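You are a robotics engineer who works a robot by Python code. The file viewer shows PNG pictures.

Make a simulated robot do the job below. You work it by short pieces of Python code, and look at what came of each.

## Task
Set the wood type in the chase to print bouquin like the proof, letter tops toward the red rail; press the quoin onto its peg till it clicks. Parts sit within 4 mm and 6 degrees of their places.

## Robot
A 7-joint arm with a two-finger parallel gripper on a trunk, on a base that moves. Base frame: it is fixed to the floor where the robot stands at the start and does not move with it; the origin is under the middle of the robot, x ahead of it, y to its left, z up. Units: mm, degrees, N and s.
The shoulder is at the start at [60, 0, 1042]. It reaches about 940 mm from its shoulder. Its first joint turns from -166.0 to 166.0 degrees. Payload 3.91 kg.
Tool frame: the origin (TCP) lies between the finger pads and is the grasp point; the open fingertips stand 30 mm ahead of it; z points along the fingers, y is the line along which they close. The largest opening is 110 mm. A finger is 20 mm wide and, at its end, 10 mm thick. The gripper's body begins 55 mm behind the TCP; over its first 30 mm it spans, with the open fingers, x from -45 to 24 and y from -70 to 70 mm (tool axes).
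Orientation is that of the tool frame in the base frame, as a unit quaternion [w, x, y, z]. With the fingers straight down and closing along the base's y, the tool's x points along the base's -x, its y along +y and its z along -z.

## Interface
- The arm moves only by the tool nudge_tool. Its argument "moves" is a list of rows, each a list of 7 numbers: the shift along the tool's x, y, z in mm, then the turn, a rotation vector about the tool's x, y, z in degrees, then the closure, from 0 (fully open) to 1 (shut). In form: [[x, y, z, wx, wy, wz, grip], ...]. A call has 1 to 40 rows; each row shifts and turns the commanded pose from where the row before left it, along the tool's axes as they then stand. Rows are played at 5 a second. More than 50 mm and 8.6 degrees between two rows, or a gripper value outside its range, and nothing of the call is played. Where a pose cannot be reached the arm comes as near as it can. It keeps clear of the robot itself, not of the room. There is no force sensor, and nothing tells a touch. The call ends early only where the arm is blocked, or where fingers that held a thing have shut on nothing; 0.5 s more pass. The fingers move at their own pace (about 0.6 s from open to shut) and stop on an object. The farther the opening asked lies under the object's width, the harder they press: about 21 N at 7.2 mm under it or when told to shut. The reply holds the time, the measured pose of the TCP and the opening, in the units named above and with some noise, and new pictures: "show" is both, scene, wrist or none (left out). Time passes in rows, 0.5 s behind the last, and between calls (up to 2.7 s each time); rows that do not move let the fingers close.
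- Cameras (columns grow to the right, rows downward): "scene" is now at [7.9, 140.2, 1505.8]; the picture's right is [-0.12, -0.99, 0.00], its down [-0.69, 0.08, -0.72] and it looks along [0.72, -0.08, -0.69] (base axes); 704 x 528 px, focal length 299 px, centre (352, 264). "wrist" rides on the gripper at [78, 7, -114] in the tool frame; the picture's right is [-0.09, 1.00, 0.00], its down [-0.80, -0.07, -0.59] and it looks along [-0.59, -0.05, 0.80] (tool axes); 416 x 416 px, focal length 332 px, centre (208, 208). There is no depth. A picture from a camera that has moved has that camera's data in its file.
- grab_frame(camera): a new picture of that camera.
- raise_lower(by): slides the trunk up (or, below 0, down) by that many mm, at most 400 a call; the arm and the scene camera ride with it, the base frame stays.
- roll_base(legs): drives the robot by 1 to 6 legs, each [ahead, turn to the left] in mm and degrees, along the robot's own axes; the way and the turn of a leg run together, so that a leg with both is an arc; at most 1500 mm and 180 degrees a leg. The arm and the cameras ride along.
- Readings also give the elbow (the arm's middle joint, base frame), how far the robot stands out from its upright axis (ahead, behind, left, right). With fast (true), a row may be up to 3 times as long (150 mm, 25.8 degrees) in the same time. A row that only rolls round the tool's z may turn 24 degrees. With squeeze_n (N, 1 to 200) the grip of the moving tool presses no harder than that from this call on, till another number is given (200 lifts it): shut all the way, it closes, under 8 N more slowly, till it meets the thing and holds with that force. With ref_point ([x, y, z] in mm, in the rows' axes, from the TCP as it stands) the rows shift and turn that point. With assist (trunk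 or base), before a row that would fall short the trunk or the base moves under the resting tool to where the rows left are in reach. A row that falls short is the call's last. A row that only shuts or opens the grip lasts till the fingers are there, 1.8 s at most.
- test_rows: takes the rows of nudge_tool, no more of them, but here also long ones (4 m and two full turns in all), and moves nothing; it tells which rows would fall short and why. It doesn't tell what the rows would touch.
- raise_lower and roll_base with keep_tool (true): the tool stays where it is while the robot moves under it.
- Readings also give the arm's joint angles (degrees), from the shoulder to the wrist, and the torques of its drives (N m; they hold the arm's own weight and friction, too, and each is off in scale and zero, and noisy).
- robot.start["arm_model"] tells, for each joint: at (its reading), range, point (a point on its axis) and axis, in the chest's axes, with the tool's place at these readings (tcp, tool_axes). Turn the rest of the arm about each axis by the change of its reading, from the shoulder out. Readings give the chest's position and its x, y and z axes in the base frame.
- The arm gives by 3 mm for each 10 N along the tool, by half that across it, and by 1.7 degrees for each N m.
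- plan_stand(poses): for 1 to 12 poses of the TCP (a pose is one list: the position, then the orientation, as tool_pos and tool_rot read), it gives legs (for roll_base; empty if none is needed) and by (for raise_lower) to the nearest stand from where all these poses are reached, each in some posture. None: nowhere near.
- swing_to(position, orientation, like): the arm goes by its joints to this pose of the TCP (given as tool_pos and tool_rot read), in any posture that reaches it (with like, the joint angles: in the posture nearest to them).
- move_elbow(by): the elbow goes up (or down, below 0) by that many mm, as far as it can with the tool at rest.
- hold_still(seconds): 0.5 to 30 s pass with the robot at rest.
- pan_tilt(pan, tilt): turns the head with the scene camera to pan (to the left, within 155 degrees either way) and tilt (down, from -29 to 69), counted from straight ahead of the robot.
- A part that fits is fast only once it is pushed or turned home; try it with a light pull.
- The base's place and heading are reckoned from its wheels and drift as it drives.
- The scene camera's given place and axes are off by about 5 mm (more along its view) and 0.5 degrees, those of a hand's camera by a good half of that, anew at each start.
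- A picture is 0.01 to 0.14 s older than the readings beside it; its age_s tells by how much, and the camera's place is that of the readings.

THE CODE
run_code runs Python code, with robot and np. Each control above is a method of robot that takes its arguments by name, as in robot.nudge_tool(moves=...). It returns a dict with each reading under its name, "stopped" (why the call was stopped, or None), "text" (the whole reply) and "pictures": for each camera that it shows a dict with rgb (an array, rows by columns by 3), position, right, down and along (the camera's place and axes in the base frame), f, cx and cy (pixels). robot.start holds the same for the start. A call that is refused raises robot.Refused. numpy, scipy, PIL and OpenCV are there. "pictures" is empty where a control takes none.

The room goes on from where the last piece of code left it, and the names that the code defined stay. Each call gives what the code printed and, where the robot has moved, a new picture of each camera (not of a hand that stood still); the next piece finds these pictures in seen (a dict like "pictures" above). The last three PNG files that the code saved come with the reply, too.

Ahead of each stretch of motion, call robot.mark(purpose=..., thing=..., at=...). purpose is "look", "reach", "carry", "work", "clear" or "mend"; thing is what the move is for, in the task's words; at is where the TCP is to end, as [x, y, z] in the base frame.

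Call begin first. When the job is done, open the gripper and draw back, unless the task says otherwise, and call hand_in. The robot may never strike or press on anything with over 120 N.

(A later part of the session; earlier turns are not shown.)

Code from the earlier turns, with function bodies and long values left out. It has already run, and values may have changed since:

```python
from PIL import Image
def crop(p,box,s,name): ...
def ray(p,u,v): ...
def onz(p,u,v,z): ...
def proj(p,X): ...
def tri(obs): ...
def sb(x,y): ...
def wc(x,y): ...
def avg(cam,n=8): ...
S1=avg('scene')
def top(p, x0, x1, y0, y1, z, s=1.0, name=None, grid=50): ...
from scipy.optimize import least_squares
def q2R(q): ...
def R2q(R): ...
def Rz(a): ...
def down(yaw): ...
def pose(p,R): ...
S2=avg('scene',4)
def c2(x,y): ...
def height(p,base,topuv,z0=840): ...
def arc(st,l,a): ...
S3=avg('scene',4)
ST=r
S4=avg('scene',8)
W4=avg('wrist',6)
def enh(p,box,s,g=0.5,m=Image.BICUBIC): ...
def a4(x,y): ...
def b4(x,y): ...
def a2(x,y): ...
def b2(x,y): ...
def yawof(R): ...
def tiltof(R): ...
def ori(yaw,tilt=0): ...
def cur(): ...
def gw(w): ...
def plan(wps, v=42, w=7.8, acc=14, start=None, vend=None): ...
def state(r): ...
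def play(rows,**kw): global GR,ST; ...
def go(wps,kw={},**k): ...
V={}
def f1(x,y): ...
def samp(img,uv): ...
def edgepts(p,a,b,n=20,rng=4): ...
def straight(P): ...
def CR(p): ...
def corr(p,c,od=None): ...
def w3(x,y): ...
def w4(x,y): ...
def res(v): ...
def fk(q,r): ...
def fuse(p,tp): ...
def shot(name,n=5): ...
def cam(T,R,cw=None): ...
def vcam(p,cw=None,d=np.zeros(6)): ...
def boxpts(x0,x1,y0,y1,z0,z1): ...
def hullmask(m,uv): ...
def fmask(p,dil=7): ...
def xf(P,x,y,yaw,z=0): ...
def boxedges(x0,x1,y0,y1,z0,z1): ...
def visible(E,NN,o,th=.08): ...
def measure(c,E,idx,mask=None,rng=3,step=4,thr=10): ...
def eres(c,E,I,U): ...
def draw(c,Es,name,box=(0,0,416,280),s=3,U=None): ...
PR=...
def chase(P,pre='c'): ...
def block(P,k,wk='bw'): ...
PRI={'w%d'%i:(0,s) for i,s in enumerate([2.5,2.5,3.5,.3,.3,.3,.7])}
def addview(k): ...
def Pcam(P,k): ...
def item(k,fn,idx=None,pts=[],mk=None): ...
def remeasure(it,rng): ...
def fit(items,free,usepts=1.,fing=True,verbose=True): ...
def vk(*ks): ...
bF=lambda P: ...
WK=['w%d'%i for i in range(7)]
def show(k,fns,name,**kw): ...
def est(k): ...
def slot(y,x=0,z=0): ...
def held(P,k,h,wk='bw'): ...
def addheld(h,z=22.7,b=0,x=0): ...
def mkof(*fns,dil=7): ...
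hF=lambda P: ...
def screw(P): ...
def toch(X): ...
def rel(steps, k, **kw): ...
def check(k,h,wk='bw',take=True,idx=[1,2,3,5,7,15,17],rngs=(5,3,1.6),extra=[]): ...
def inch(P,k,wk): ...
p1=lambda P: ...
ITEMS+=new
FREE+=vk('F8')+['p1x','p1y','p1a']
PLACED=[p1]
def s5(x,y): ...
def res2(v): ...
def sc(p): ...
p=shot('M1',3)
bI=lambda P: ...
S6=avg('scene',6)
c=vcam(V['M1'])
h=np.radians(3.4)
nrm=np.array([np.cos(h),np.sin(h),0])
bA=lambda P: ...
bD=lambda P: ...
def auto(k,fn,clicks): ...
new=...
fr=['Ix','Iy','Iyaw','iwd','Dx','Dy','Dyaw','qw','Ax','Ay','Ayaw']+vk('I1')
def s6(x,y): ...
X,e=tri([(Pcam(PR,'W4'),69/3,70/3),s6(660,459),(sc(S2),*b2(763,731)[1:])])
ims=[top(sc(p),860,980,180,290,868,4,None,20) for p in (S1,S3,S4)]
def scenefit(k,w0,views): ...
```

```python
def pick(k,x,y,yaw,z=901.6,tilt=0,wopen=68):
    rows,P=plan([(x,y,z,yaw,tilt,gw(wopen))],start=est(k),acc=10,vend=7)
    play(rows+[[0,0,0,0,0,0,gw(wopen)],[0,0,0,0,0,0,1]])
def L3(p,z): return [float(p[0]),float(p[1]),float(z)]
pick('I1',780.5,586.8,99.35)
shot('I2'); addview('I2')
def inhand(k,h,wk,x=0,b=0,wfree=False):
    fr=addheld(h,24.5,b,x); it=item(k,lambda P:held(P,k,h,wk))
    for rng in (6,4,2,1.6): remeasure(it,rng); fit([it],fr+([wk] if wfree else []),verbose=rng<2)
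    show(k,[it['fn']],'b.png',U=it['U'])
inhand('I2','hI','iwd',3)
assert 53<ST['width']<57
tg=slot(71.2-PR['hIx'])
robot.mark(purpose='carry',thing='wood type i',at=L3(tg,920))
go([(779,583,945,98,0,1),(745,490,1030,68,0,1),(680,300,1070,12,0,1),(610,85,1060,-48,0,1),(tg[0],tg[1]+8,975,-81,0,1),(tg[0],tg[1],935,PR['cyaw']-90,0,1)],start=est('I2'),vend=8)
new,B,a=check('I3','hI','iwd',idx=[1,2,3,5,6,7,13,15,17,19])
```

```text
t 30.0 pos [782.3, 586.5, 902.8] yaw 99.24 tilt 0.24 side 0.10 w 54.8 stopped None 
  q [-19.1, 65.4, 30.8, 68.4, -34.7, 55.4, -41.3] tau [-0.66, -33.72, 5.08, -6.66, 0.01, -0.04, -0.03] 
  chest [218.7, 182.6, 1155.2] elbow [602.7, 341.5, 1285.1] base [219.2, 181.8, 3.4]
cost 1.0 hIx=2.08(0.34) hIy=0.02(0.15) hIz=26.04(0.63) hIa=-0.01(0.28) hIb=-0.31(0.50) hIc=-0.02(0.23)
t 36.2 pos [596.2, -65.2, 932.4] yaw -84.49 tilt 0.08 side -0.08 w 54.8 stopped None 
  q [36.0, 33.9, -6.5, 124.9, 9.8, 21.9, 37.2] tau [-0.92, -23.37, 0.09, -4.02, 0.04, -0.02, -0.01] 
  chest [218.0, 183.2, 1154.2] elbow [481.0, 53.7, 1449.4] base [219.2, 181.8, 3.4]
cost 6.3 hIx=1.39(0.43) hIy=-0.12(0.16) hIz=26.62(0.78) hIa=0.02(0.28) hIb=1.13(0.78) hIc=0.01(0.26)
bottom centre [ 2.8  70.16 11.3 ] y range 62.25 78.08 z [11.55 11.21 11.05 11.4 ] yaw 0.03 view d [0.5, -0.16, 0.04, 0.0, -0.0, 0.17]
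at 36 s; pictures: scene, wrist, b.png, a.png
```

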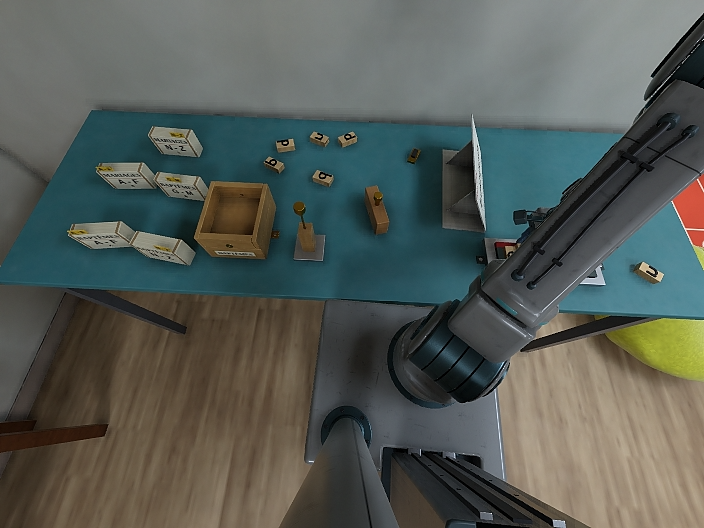

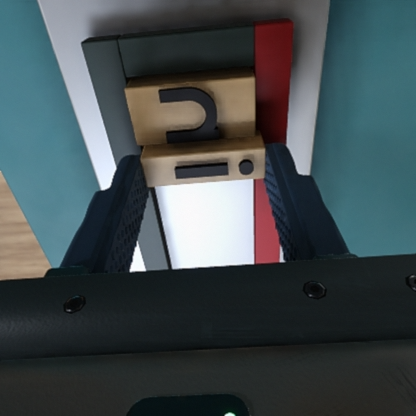

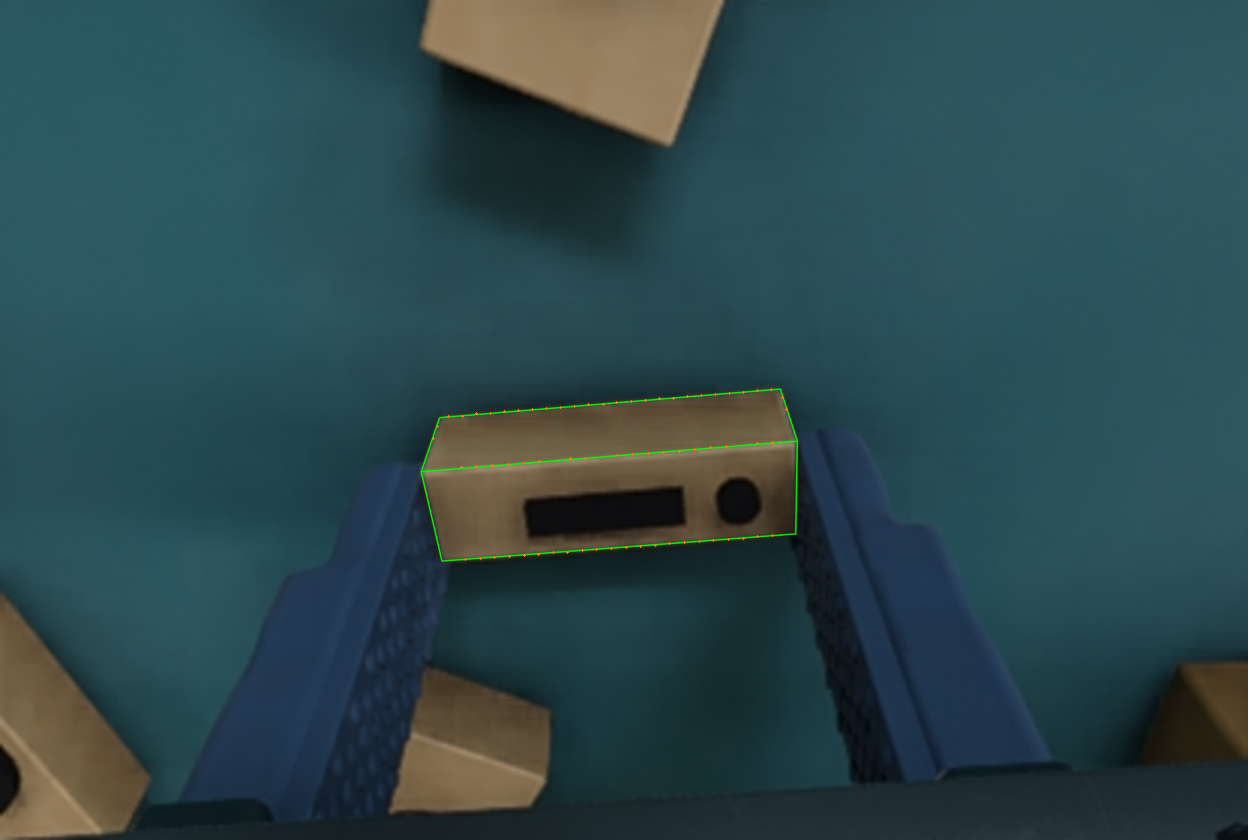

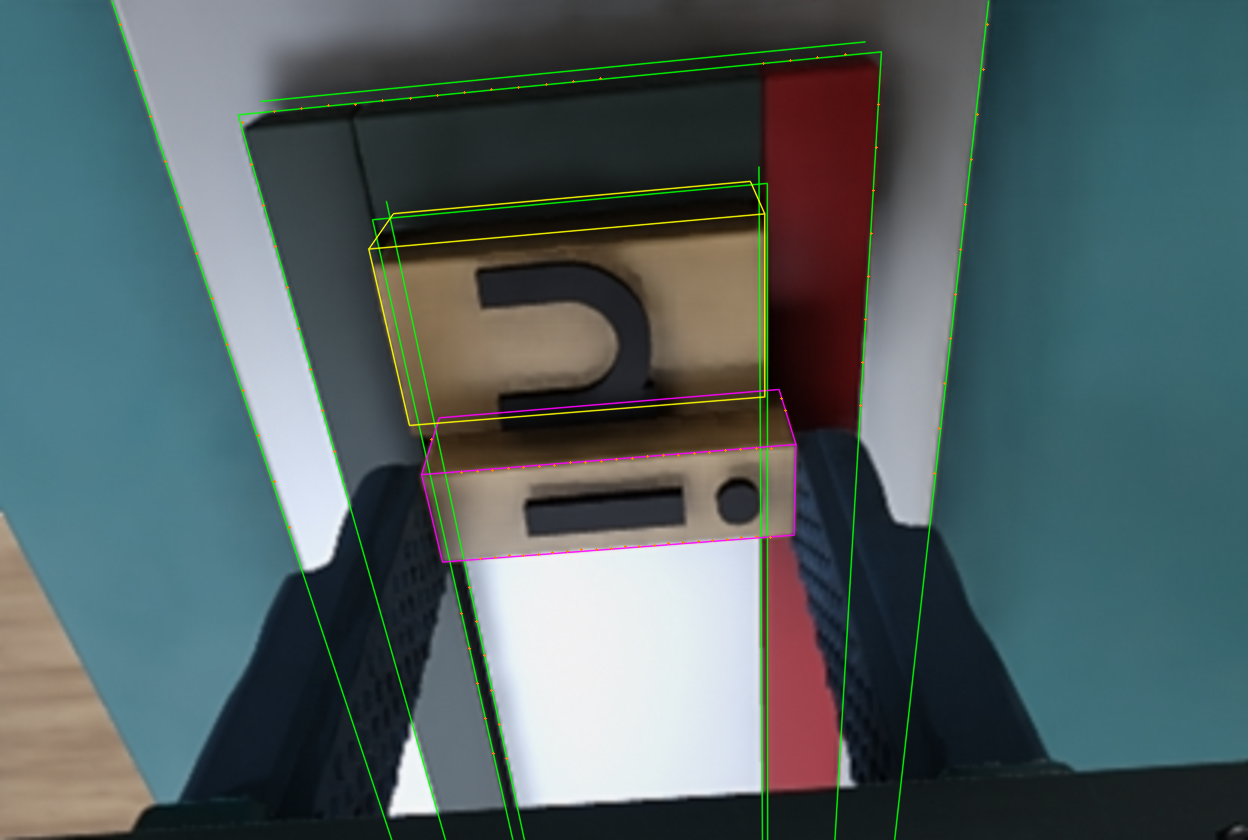

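```python
hI2=lambda P:held(P,'I2','hI','iwd'); hI3=lambda P:held(P,'I3','hI','iwd')
PRI['hIb']=(0,.3)
new=[item('I3',chase,[1,3,5,6,7,10,13,15,17,19],pts=[(7,0,243,128),(6,0,879,66),(11,0,264,113),(10,0,865,54)],mk=mkof(hI3,p1)),
     item('I3',p1,[1,2,3],pts=[(3,0,373,262),(2,0,765,228)],mk=mkof(hI3)),item('I2',hI2)]
ITEMS+=new; FREE+=vk('I3')+['hI'+a for a in 'xyzabc']+['iwd']
remeasure(new[2],3); fit(ITEMS,FREE,1.,verbose=False)
for rng in (2,1.6):
    for it in new: remeasure(it,rng)
    fit(ITEMS,FREE,.3,verbose=rng<2)
CW=np.array([PR[k] for k in WK])
print(toch(hI3(PR)[0][4:8,0]),toch(p1(PR)[0][4:8,0]),toch(est('I3')[0]),[round(float(PR[a]),2) for a in vk('I3','F8','F5')])
show('I3',[chase,hI3,p1],'a.png')
```

```text
cost 60.4 zt=858.73(0.68) iw=57.67(0.17) il=218.97(0.69) rw=15.24(0.07) rh=10.73(0.16) pw=121.78(0.33) pl=297.80(0.81) ph=17.56(0.51) bl=55.69(0.17) bw=27.01(0.13) bh=19.06(0.18) hw=9.28(0.18) w0=0.30(0.34) w1=-3.79(0.34) w2=5.89(0.77) w3=-0.16(0.11) w4=0.28(0.11) w5=0.10(0.11) w6=-0.20(0.38) cx=599.89(0.38) cy=-133.64(0.45) cyaw=5.55(0.14) ox=597.11(1.39) oy=-134.73(1.35) oyaw=5.28(0.29) Fx=552.54(0.39) Fy=101.58(0.36) Fyaw=-96.67(0.23) hFx=1.85(0.28) hFy=-0.01(0.13) hFz=20.75(0.52) hFa=0.02(0.25) hFb=-0.16(0.32) hFc=-0.00(0.19) sx=0.15(0.50) sy=161.62(0.77) sz=6.25(1.25) p1x=-0.34(0.08) p1y=93.71(0.36) p1a=-0.07(0.23) hIx=1.96(0.46) hIy=0.02(0.17) hIz=26.31(0.85) hIa=-0.00(0.28) hIb=-0.10(0.27) hIc=-0.02(0.23) iwd=16.00(0.23)
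[[-24.92  79.72  11.15]
 [-24.9   63.72  11.15]
 [ 30.78  63.79  11.02]
 [ 30.76  79.79  11.02]] [[-28.19  80.23   0.  ]
 [ 27.49  80.17   0.  ]
 [ 27.52 107.18   0.  ]
 [-28.16 107.24   0.  ]] [ 3.02 69.75 56.44] [0.22, 0.96, -0.05, -0.01, 0.0, 0.14, -0.04, -0.93, -0.5, 0.02, 0.11, -0.07, 0.13, 0.16, -0.11, 0.01, 0.05, 0.02]
at 36 s; pictures: a.png
```

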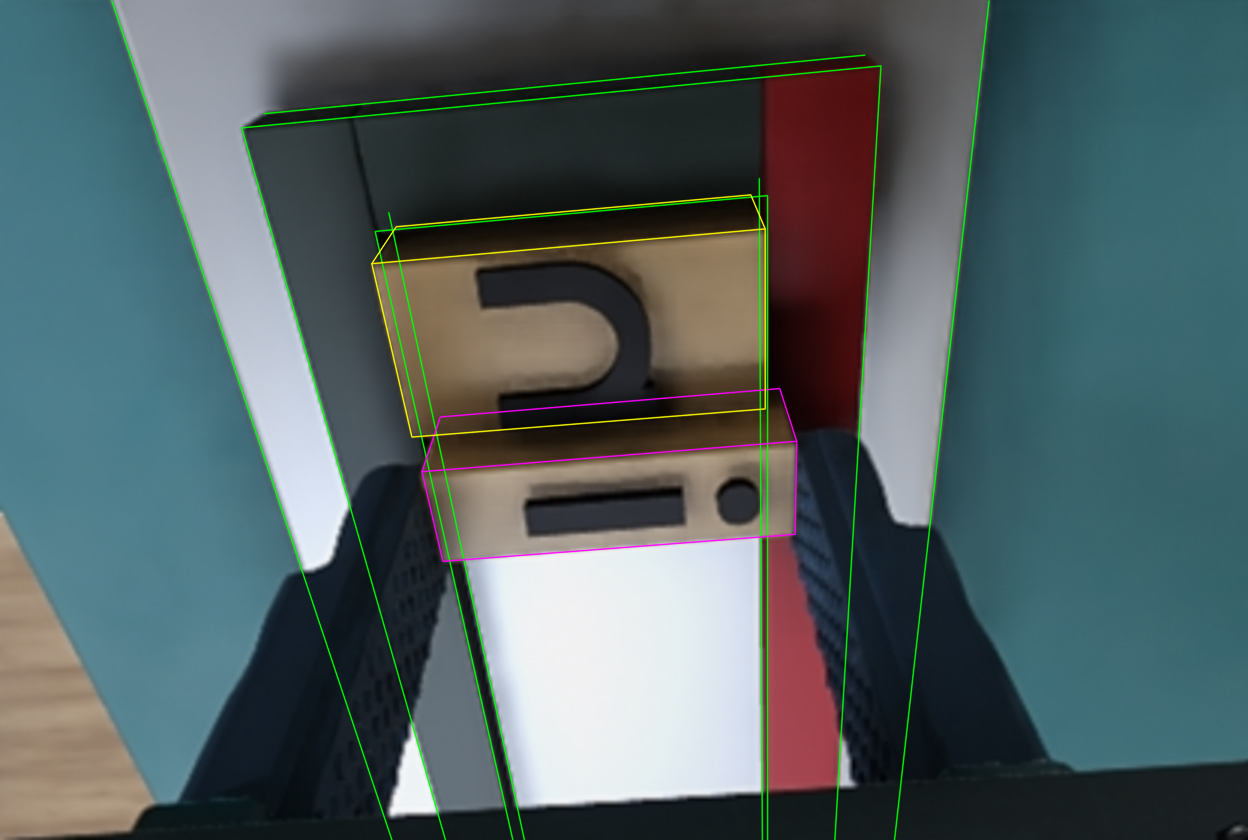

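```python
rel([(-2.2,-.6,.4,0,1),(-.8,-.2,0,0,1)],'I3')
def coarse(k,its):
    # grid search of the view shift that lays all model edges on picture edges
    c=Pcam(PR,k); img=np.sqrt(c['rgb'].astype(float)); A=[];D=[]
    for it in its:
        E,N=it['fn'](PR); m=fmask(V[k])|(it['mk'](c) if it['mk'] else 0)
        for e in visible(E,N,c['position'],.12):
            if it['idx'] is not None and e not in it['idx']: continue
            l=np.linalg.norm(E[e,1]-E[e,0]); P=E[e,0]+np.linspace(.05,.95,int(l/2))[:,None]*(E[e,1]-E[e,0]); P=P[(P-c['position'])@c['along']>30]; uv=proj(c,P); ok=(uv>8).all(1)&(uv<408).all(1); P=P[ok];uv=uv[ok].astype(int); P=P[m[uv[:,1],uv[:,0]]==0]
            if len(P): d=proj(c,P+(E[e,1]-E[e,0])/l)-proj(c,P); d/=np.linalg.norm(d,axis=1)[:,None]; A.append(P); D.append(d[:,::-1]*[-1,1])
    A=np.concatenate(A);D=np.concatenate(D); best=(-1,None)
    for dz in (-1.5,0,1.5):
      for dx in np.arange(-3,3.1,.4):
        for dy in np.arange(-3,3.1,.4):
            uv=proj(c,A-[dx,dy,dz]); g=np.sqrt(np.linalg.norm(samp(img,uv+.7*D)-samp(img,uv-.7*D),axis=1)).mean()
            if g>best[0]: best=(g,(dx,dy,dz))
    for i in range(3): PR[k+'_%d'%i]+=best[1][i]
def check(k,h,wk='bw',take=True,idx=[0,1,2,3,4,5,6,7,10,12,13,15,16,17,19],extra=[],pidx=[1,3]):
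    if take: shot(k); addview(k)
    hf=lambda P:held(P,k,h,wk)
    new=[item(k,chase,idx,mk=mkof(hf,*PLACED))]+[item(k,f,pidx+([2] if f is p1 else []),mk=mkof(hf)) for f in PLACED]
    coarse(k,new)
    for rng in (1.8,1.5):
        for it in new: remeasure(it,rng)
        fit(new,vk(k)+extra,verbose=rng<1.6)
    B=toch(hf(PR)[0][4:8,0]); e=B[0]-B[3]+B[1]-B[2]; e*=np.sign(e[0]); a=np.degrees(np.arctan2(e[1],e[0]))
    print('bottom centre',B.mean(0),'y range',B[:,1].min().round(2),B[:,1].max().round(2),'z',B[:,2],'yaw %.2f'%a,'tcp',toch(est(k)[0]),'view d',[round(float(PR[a]),2) for a in vk(k)])
    show(k,[chase,hf]+PLACED,'a.png',U=np.concatenate([n['U'] for n in new])); return new,B.mean(0),a
new,B,a=check('I4','hI','iwd')
if abs(B[0])<.6 and B[1]<71.9:
    rel([(-B[0],0,-4,0,1),(0,0,-4,0,1),(0,0,8.2-B[2],0,1)],'I4')
    new,B,a=check('I5','hI','iwd')
```

```text
t 36.9 pos [592.8, -66.7, 933.7] yaw -84.41 tilt 0.00 side 0.00 w 54.8 stopped None 
  q [36.5, 33.6, -6.5, 125.2, 9.8, 21.7, 36.7] tau [-1.13, -22.1, 0.41, -4.12, 0.05, 0.0, -0.01] 
  chest [217.8, 183.2, 1154.2] elbow [475.2, 48.7, 1449.0] base [219.2, 181.8, 3.4]
cost 6.9 
bottom centre [-0.72 70.62 12.18] y range 62.57 78.68 z [12.21 12.21 12.16 12.15] yaw 0.12 tcp [-0.69 68.64 57.54] view d [0.12, -0.15, 0.28, -0.07, 0.0, -0.01]
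at 37 s; pictures: scene, wrist, a.png
```

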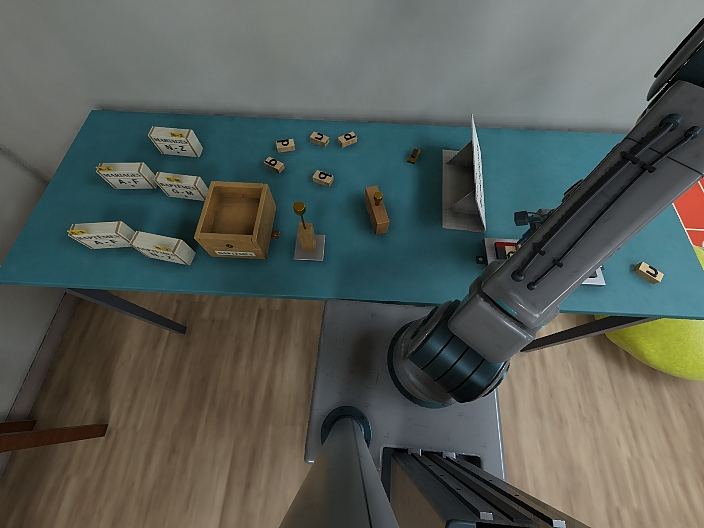

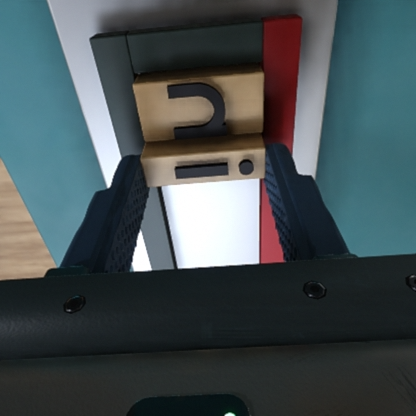

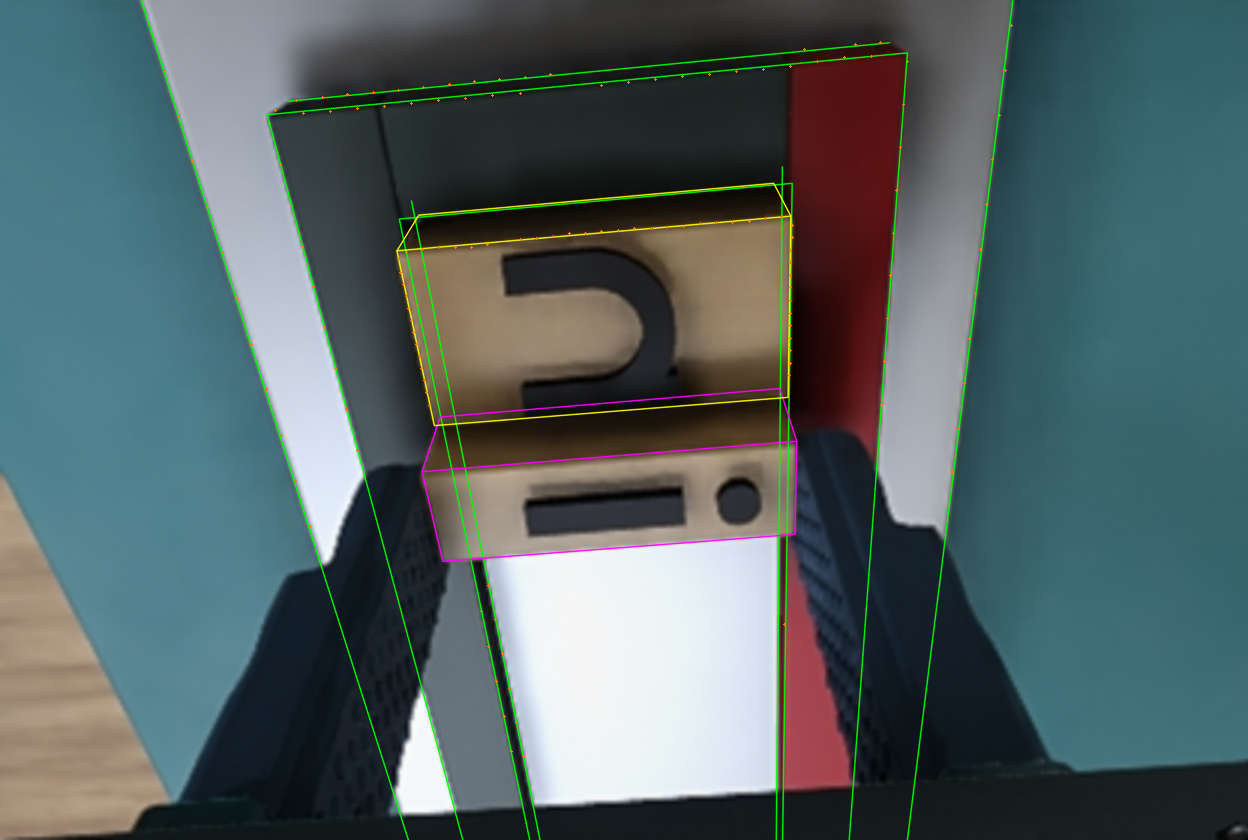

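```python
rel([(.7,0,-1.5,0,1),(0,.2,-5,0,1),(0,.5,-3.8,0,1),(0,.3,-1.7,0,1)],'I4')
new,B,a=check('I5','hI','iwd')
rows,P=plan([(594,-70,965,-82,0,gw(72)),(606,-300,1000,-50,0,gw(76)),(610,-414.5,945,-32,0,gw(76)),(610,-414.5,901,-32,0,gw(76))],start=est('I5')); print(robot.test_rows(moves=rows)['text'])
```

```text
t 38.0 pos [592.4, -65.1, 921.2] yaw -84.41 tilt 0.08 side -0.08 w 54.8 stopped None 
  q [36.6, 35.4, -6.0, 125.1, 10.2, 20.1, 36.6] tau [-0.48, -22.89, 0.47, -4.35, 0.08, -0.03, -0.07] 
  chest [217.8, 183.1, 1154.2] elbow [487.9, 41.4, 1443.5] base [219.2, 181.8, 3.4]
cost 7.5 
bottom centre [ 0.61 71.9  -0.13] y range 63.82 79.98 z [-0.07 -0.06 -0.19 -0.19] yaw 0.16 tcp [ 0.7  69.92 45.24] view d [0.89, 0.35, 0.09, -0.03, -0.01, -0.0]
every row is in reach
at 38 s; pictures: scene, wrist, a.png
```

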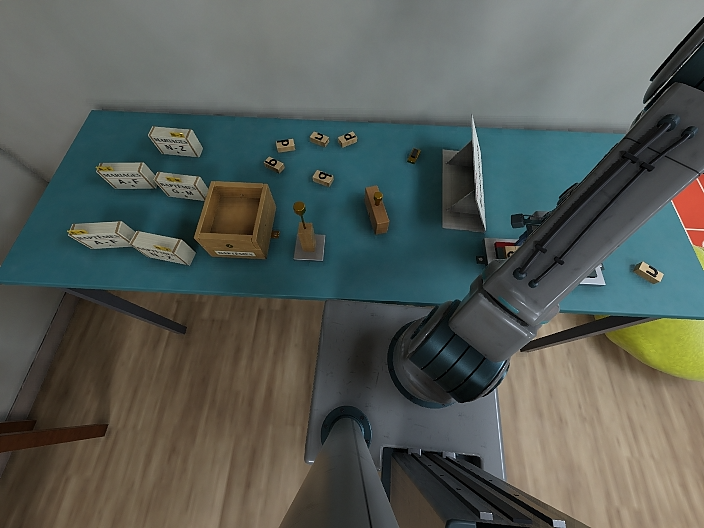

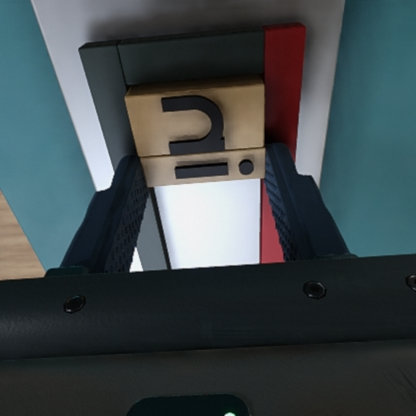

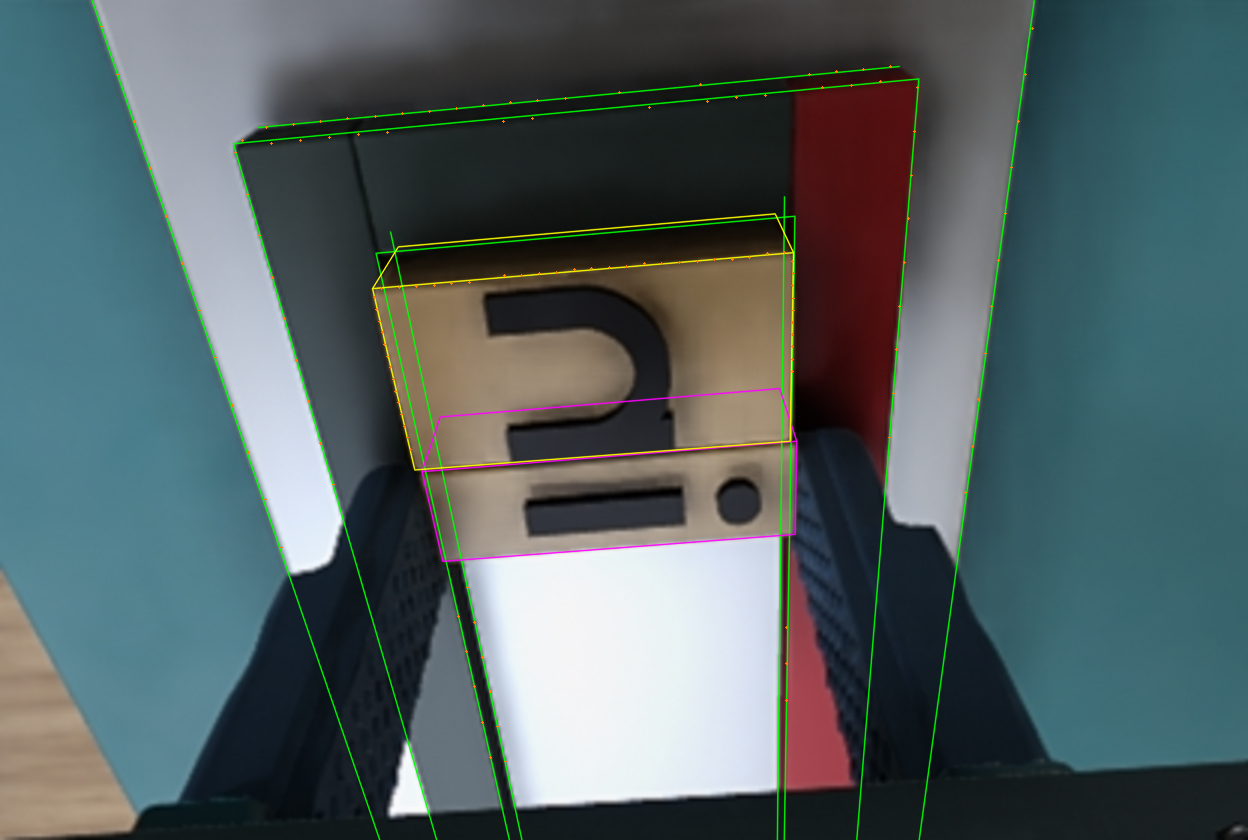

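```python
PR.update(p2x=B[0],p2y=B[1],p2a=a); p2=lambda P:inch(P,'p2','iwd'); PLACED=[p1,p2]
def release(k,thing):
    robot.mark(purpose='clear',thing=thing,at=[float(x) for x in est(k)[0]]); play([[0,0,0,0,0,0,gw(70)]])
release('I5','wood type i')
robot.mark(purpose='reach',thing='wood type u',at=[610,-414.5,902])
go([(594,-69,958,-83,0,gw(70)),(603,-250,985,-56,0,gw(70)),(610,-405,962,-34,0,gw(70)),(610,-414.5,932,-32,0,gw(70))],start=est('I5'),vend=9)
def locate(k,key,wk,wfree=True):
    shot(k); addview(k); fn=lambda P:block(P,key,wk); it=item(k,fn); fr=[key+'x',key+'y',key+'yaw']
    for rng in (14,10,6,3): remeasure(it,rng); fit([it],fr,verbose=False)
    for rng in (3,1.6): remeasure(it,rng); fit([it],fr+([wk] if wfree else [])+vk(k),verbose=rng<2)
    print('tcp',est(k)[0],[round(float(PR[a]),2) for a in vk(k)]); show(k,[fn],'a.png',U=it['U']); return it
PR['uw']=27.5
it=locate('G1','G','uw')
```

```text
t 38.8 pos [593.0, -66.5, 922.4] yaw -84.41 tilt 0.08 side -0.08 w 70.0 stopped None 
  q [36.7, 35.3, -6.0, 125.1, 10.2, 20.2, 36.5] tau [-0.92, -23.17, 0.25, -3.99, 0.05, -0.04, -0.03] 
  chest [217.7, 183.2, 1154.3] elbow [487.1, 45.8, 1444.2] base [219.2, 181.8, 3.4]
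t 41.8 pos [610.3, -416.1, 931.4] yaw -32.05 tilt -0.17 side -0.19 w 70.0 stopped None 
  q [66.4, 66.3, 4.8, 52.9, -5.1, 60.8, -26.8] tau [-0.95, -37.03, 1.17, -8.02, 0.04, -0.04, 0.0] 
  chest [217.8, 183.0, 1154.6] elbow [443.9, -135.9, 1272.0] base [219.2, 181.8, 3.4]
cost 4.0 Gx=609.67(0.65) Gy=-414.44(0.64) Gyaw=56.65(0.34) uw=28.78(0.24)
tcp [ 610.1  -415.93  931.56] [0.0, -0.0, 0.28, 0.0, -0.01, -0.0]
at 42 s; pictures: scene, wrist, a.png
```

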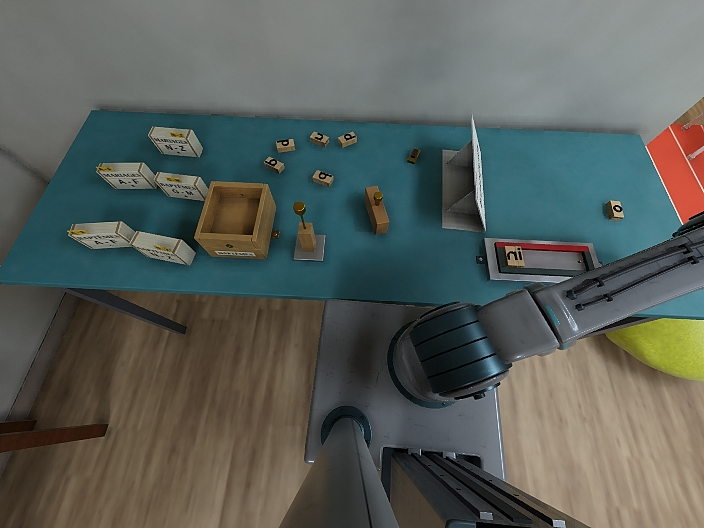

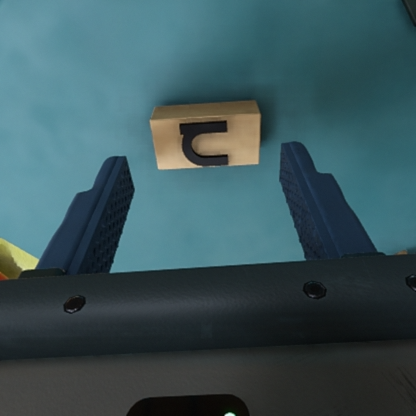

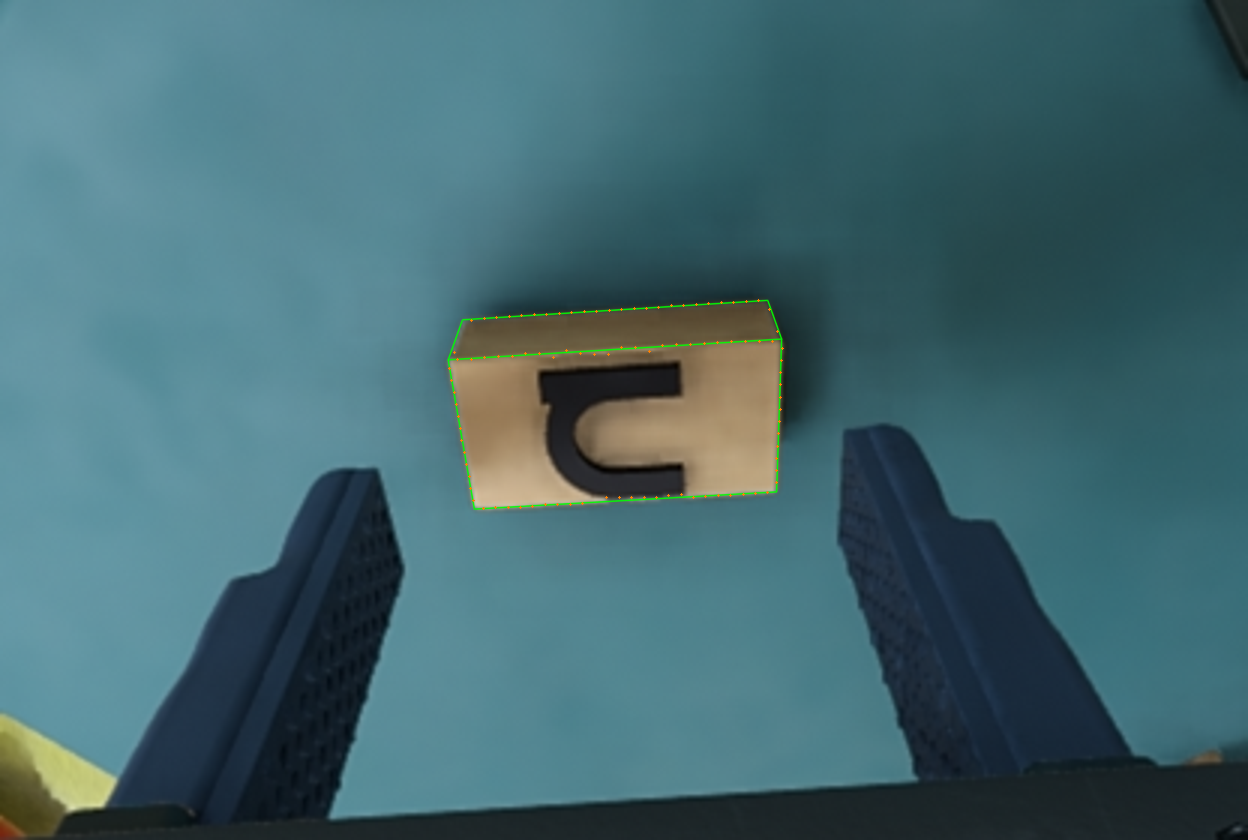

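```python
pick('G1',PR['Gx'],PR['Gy'],PR['Gyaw']-90,z=902)
shot('G2'); addview('G2'); inhand('G2','hG','uw',0,wfree=True)
assert 53<ST['width']<57
tg=slot(45-PR['hGx']); x,y=est('G2')[0][:2]
robot.mark(purpose='carry',thing='wood type u',at=L3(slot(51),920))
go([(x,y+4,945,-35,0,1),(603,-260,985,-58,0,1),(tg[0]+1,tg[1]-18,968,-82,0,1),(tg[0],tg[1],938,PR['cyaw']-90,0,1)],start=est('G2'),vend=7)
new,B,a=check('G3','hG','uw')
```

```text
t 43.7 pos [610.2, -414.7, 903.2] yaw -33.13 tilt 0.00 side 0.00 w 55.1 stopped None 
  q [66.1, 68.8, 4.4, 52.6, -4.9, 58.7, -25.6] tau [-0.74, -36.53, 1.37, -7.93, 0.02, -0.07, -0.04] 
  chest [217.8, 183.0, 1154.6] elbow [446.7, -138.7, 1256.7] base [219.2, 181.8, 3.4]
cost 2.5 hGx=-0.03(0.41) hGy=-0.05(0.12) hGz=26.16(0.69) hGa=-0.05(0.27) hGb=-0.31(0.49) hGc=0.04(0.22) uw=29.15(0.29)
t 46.9 pos [594.5, -88.6, 938.6] yaw -84.41 tilt 0.15 side 0.33 w 55.1 stopped None 
  q [39.2, 34.2, -6.0, 122.4, 9.0, 23.7, 35.2] tau [-0.85, -22.89, 0.08, -5.07, -0.03, 0.12, -0.03] 
  chest [217.9, 183.3, 1154.4] elbow [472.8, 39.1, 1448.5] base [219.2, 181.8, 3.4]
cost 6.9 
bottom centre [-0.74 44.38 16.23] y range 29.78 58.97 z [16.   16.17 16.45 16.28] yaw 0.05 tcp [-0.9  44.53 61.44] view d [0.62, -0.96, -0.12, -0.08, 0.01, 0.03]
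at 47 s; pictures: scene, wrist, b.png, a.png
```

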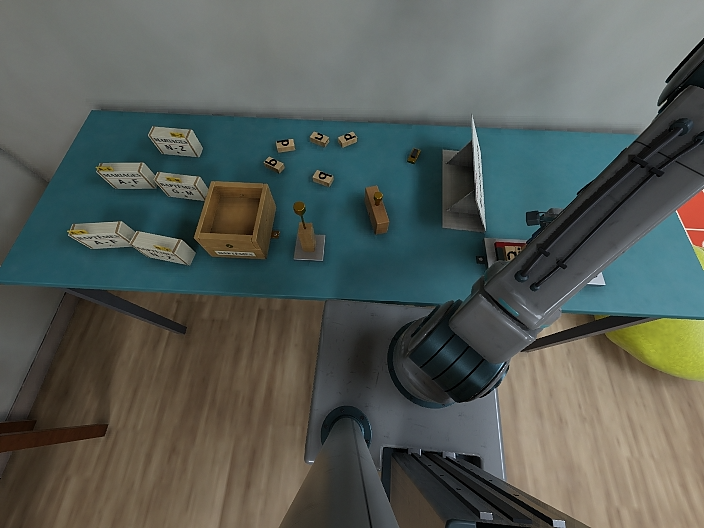

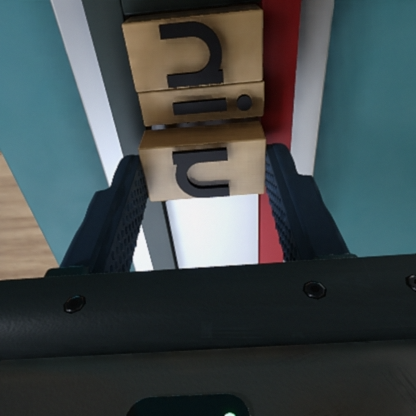

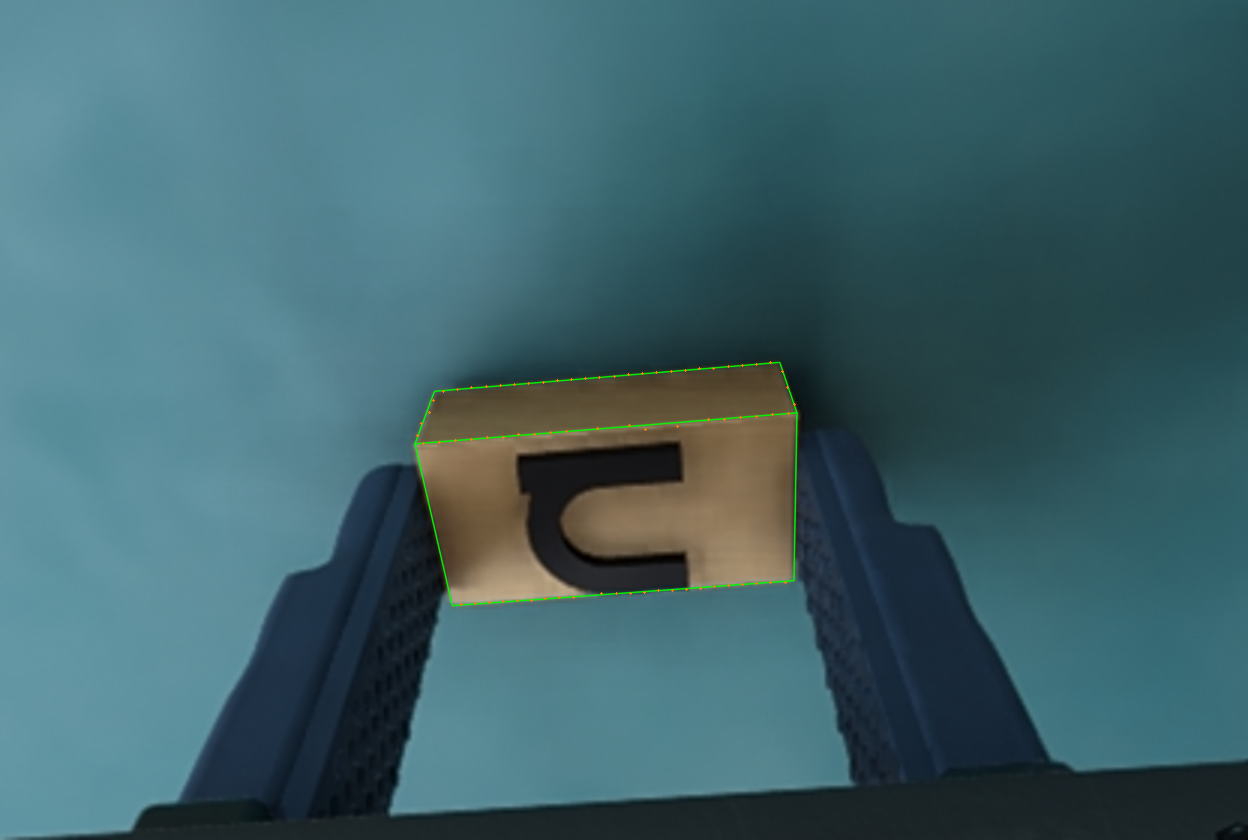

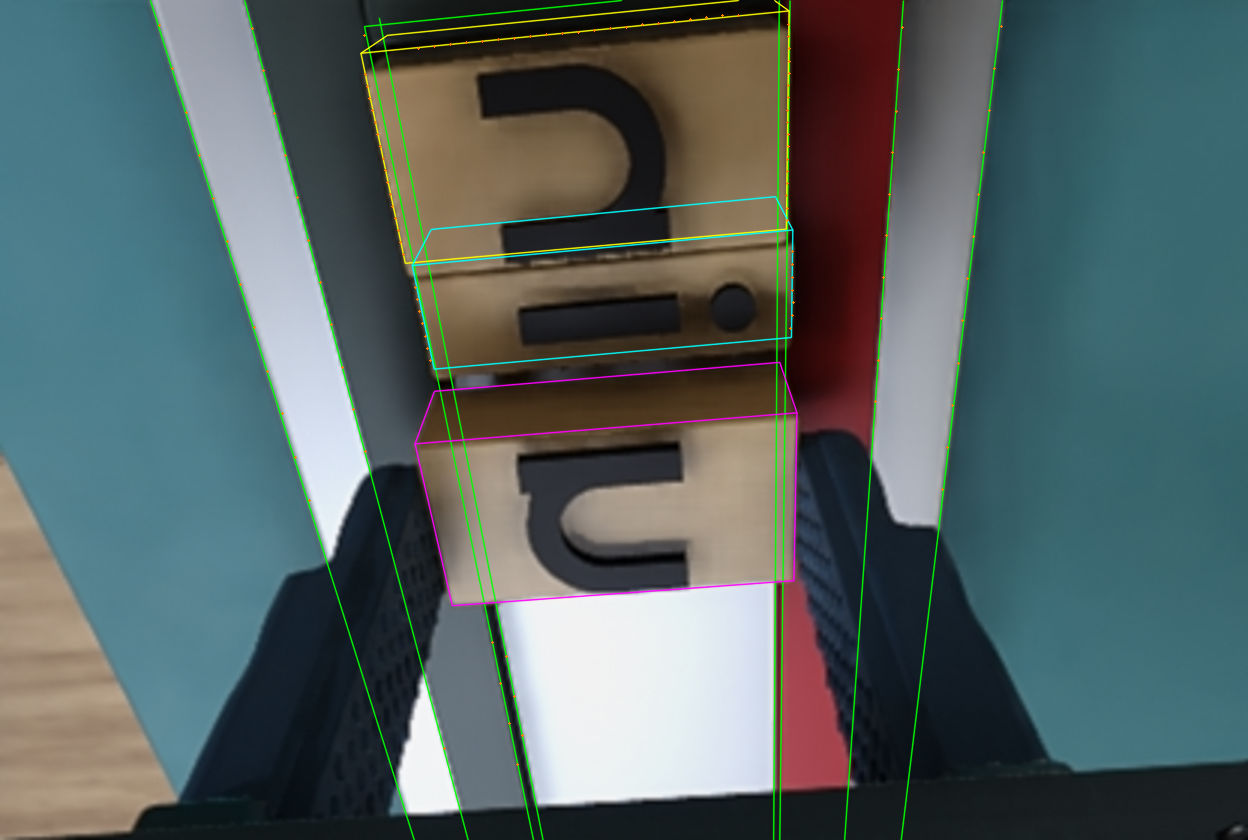

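```python
def check(k,h,wk='bw',take=True,idx=[0,1,2,3,4,5,6,7,10,12,13,15,16,17,19],extra=[],clicks=None,name='a.png'):
    if take: shot(k); addview(k)
    hf=lambda P:held(P,k,h,wk)
    new=[item(k,chase,idx,mk=mkof(hf,*PLACED))]+[item(k,f,[1,3]+([2] if f is p1 else [])+([0] if f is PLACED[-1] else []),mk=mkof(hf,dil=3)) for f in PLACED]
    if clicks:
        for i,e,x,y in clicks: new[i]['pts']=new[i]['pts']+[(e,0,x,y)]
        fit(new,vk(k)+extra,verbose=False)
    else: coarse(k,new)
    for rng in (2.5 if clicks else 1.8,1.5):
        for it in new: remeasure(it,rng)
        fit(new,vk(k)+extra,verbose=rng<1.6)
    B=toch(hf(PR)[0][4:8,0]); e=B[0]-B[3]+B[1]-B[2]; e*=np.sign(e[0]); a=np.degrees(np.arctan2(e[1],e[0]))
    print('bottom centre',B.mean(0),'y range',B[:,1].min().round(2),B[:,1].max().round(2),'z',B[:,2],'yaw %.2f'%a,'tcp',toch(est(k)[0]),'view d',[round(float(PR[a]),2) for a in vk(k)])
    show(k,[chase,hf]+PLACED,name,U=np.concatenate([n['U'] for n in new])); return new,B.mean(0),a
new,B,a=check('G3','hG','uw',take=False,clicks=[(1,3,364,68),(1,2,787,27)],name='b.png')
assert abs(B[0])<1.2 and 45<B[1]<48
dy=50.6-B[1]
rel([(-B[0]*.8,0,-3.5,0,1),(0,0,-6,0,1),(0,dy*.3,-4,0,1),(0,dy*.45,14-B[2],0,1),(0,dy*.25,0,0,1)],'G3')
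new,B,a=check('G4','hG','uw')
```

```text
cost 8.1 
bottom centre [-0.73 46.15 16.26] y range 31.56 60.74 z [16.06 16.21 16.46 16.32] yaw 0.04 tcp [-0.87 46.26 61.48] view d [0.48, 0.77, -0.08, -0.02, 0.03, 0.02]
t 48.1 pos [594.7, -84.0, 923.2] yaw -84.32 tilt -0.02 side 0.32 w 55.1 stopped None 
  q [38.9, 36.0, -5.6, 122.9, 9.6, 21.2, 35.3] tau [-1.41, -22.99, 1.03, -3.09, 0.1, 0.55, -0.01] 
  chest [217.7, 182.9, 1154.4] elbow [480.6, 37.4, 1437.9] base [219.2, 181.8, 3.4]
cost 12.6 
bottom centre [ 0.52 47.93  1.49] y range 33.3 62.55 z [1.2  1.44 1.78 1.54] yaw 0.10 tcp [ 0.31 48.18 46.7 ] view d [0.54, -2.04, 0.02, -0.1, 0.04, 0.06]
at 48 s; pictures: scene, wrist, b.png, a.png
```

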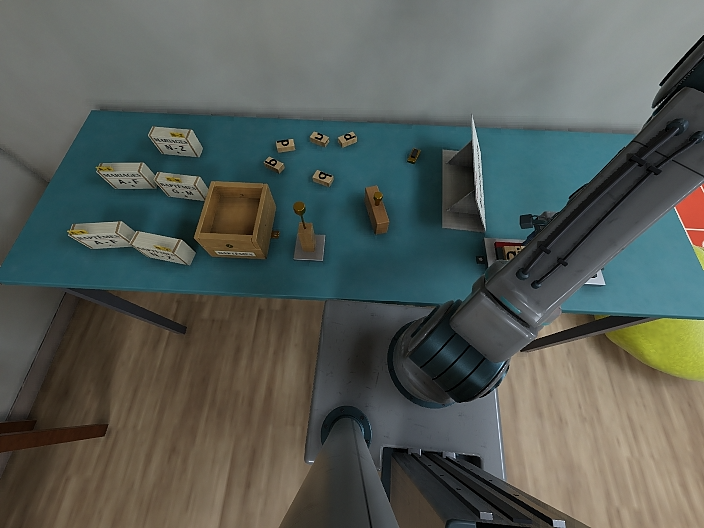

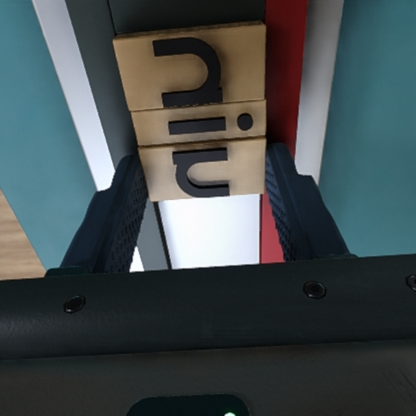

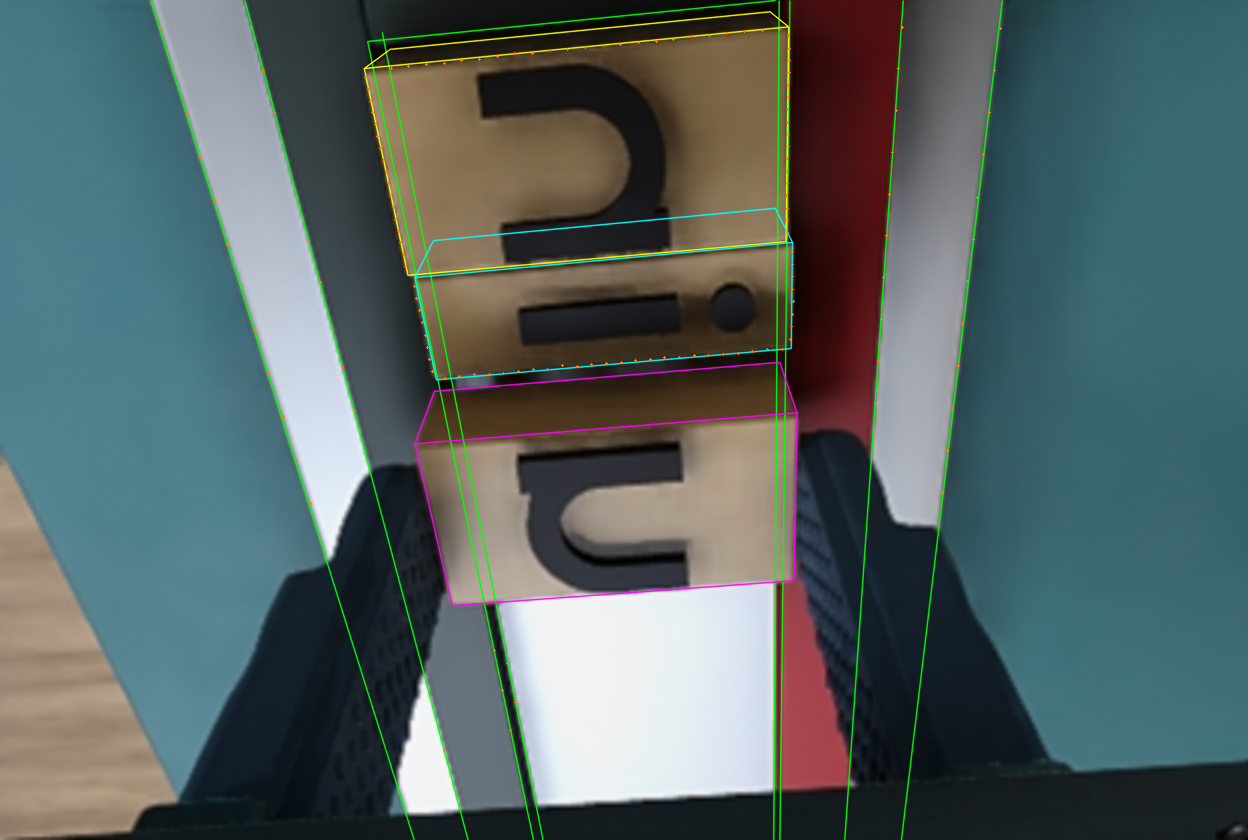

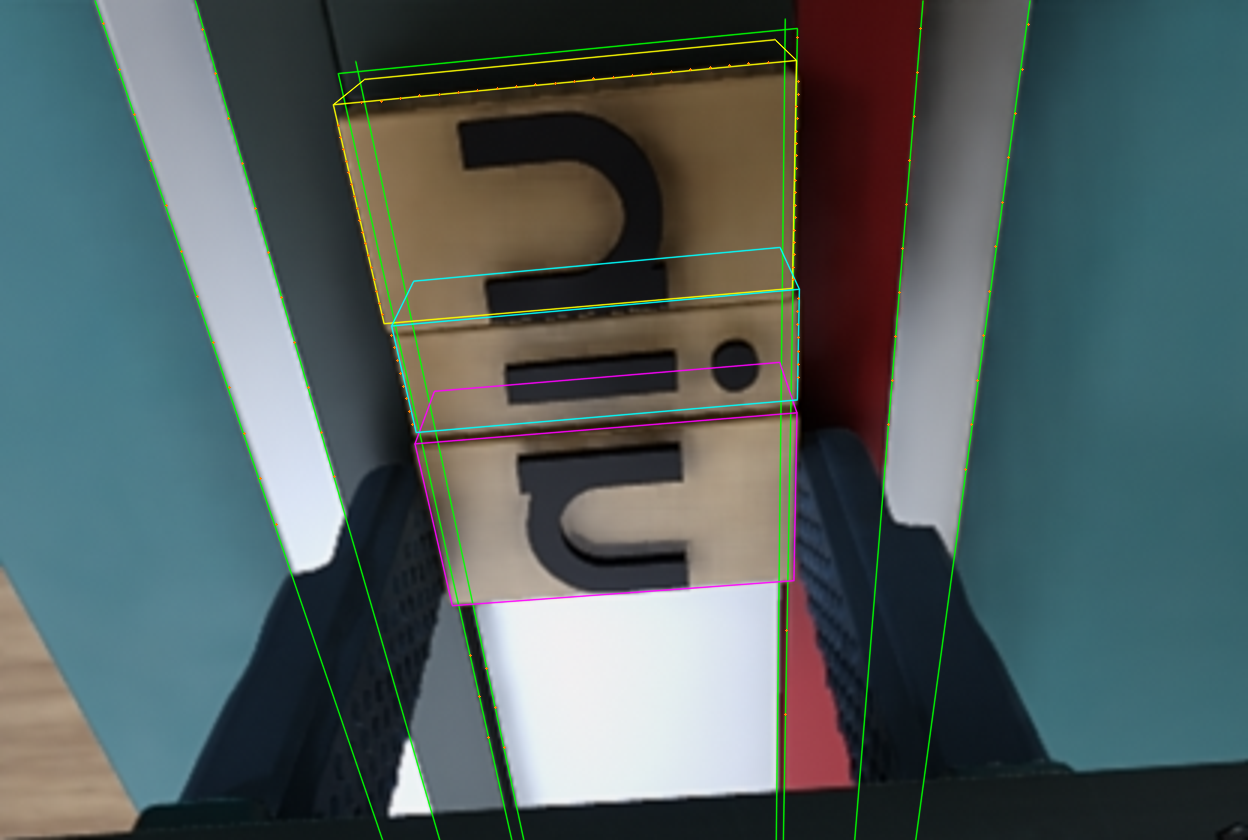

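```python
PR['p1y']+=1.5; PR['p2y']+=1.7; PR.update(p3x=.4,p3y=51.,p3a=0.); p3=lambda P:inch(P,'p3','uw'); PLACED=[p1,p2,p3]
robot.mark(purpose='clear',thing='wood type u',at=L3(slot(51),922))
play([[0,0,1.,0,0,0,1],[0,0,0,0,0,0,gw(70)]])
robot.mark(purpose='reach',thing='wood type q',at=[958,452,902])
go([(595,-82,960,-83,0,gw(70)),(605,20,1050,-60,0,gw(70)),(740,270,1075,5,0,gw(70))])
r=robot.roll_base(legs=[[85,0]]); ST=r; state(r); print(r['stands out'])
S7=avg('scene',6); shot('C0'); addview('C0')
bC=lambda P:block(P,'C','cw'); bB=lambda P:block(P,'B','vw'); bO=lambda P:block(P,'O','ow'); bA=lambda P:block(P,'A','aw'); PR.update(cw=29.3,vw=29.,ow=28.,aw=30.)
c=sc(S7); draw(c,[f(PR)[0][:4] for f in (chase,bC,bB,bO,bA,bD,p1,p2,p3)],'a.png',box=(240,120,680,340),s=3)
show('C0',[bC,bB,bA],'b.png')
```

```text
t 48.8 pos [594.6, -83.4, 922.3] yaw -84.41 tilt 0.23 side 0.25 w 69.8 stopped None 
  q [39.3, 36.1, -5.3, 122.8, 9.7, 21.6, 35.1] tau [-0.35, -23.1, 0.71, -4.73, 0.08, 0.12, -0.08] 
  chest [217.8, 183.1, 1154.4] elbow [481.1, 30.9, 1443.7] base [219.2, 181.8, 3.4]
t 52.3 pos [739.5, 269.8, 1073.7] yaw 4.93 tilt 0.11 side 0.00 w 69.8 stopped None 
  q [7.6, 24.5, 18.0, 109.0, -9.9, 48.3, 14.0] tau [-0.2, -22.42, 2.47, -7.19, 0.14, -0.04, -0.07] 
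  chest [217.8, 183.2, 1153.9] elbow [468.5, 185.4, 1484.7] base [219.2, 181.8, 3.4]
t 53.8 pos [824.0, 273.4, 1074.3] yaw 4.81 tilt 0.00 side 0.00 w 69.8 stopped None 
  q [7.6, 24.4, 18.0, 109.1, -9.9, 48.1, 14.0] tau [-0.8, -21.94, 2.23, -7.03, 0.05, -0.05, -0.02] 
  chest [302.3, 186.8, 1155.0] elbow [550.7, 188.0, 1483.6] base [304.2, 187.5, 3.4]
[580.0, 255.0, 258.0, 258.0]
at 54 s; pictures: scene, wrist, a.png, b.png
```

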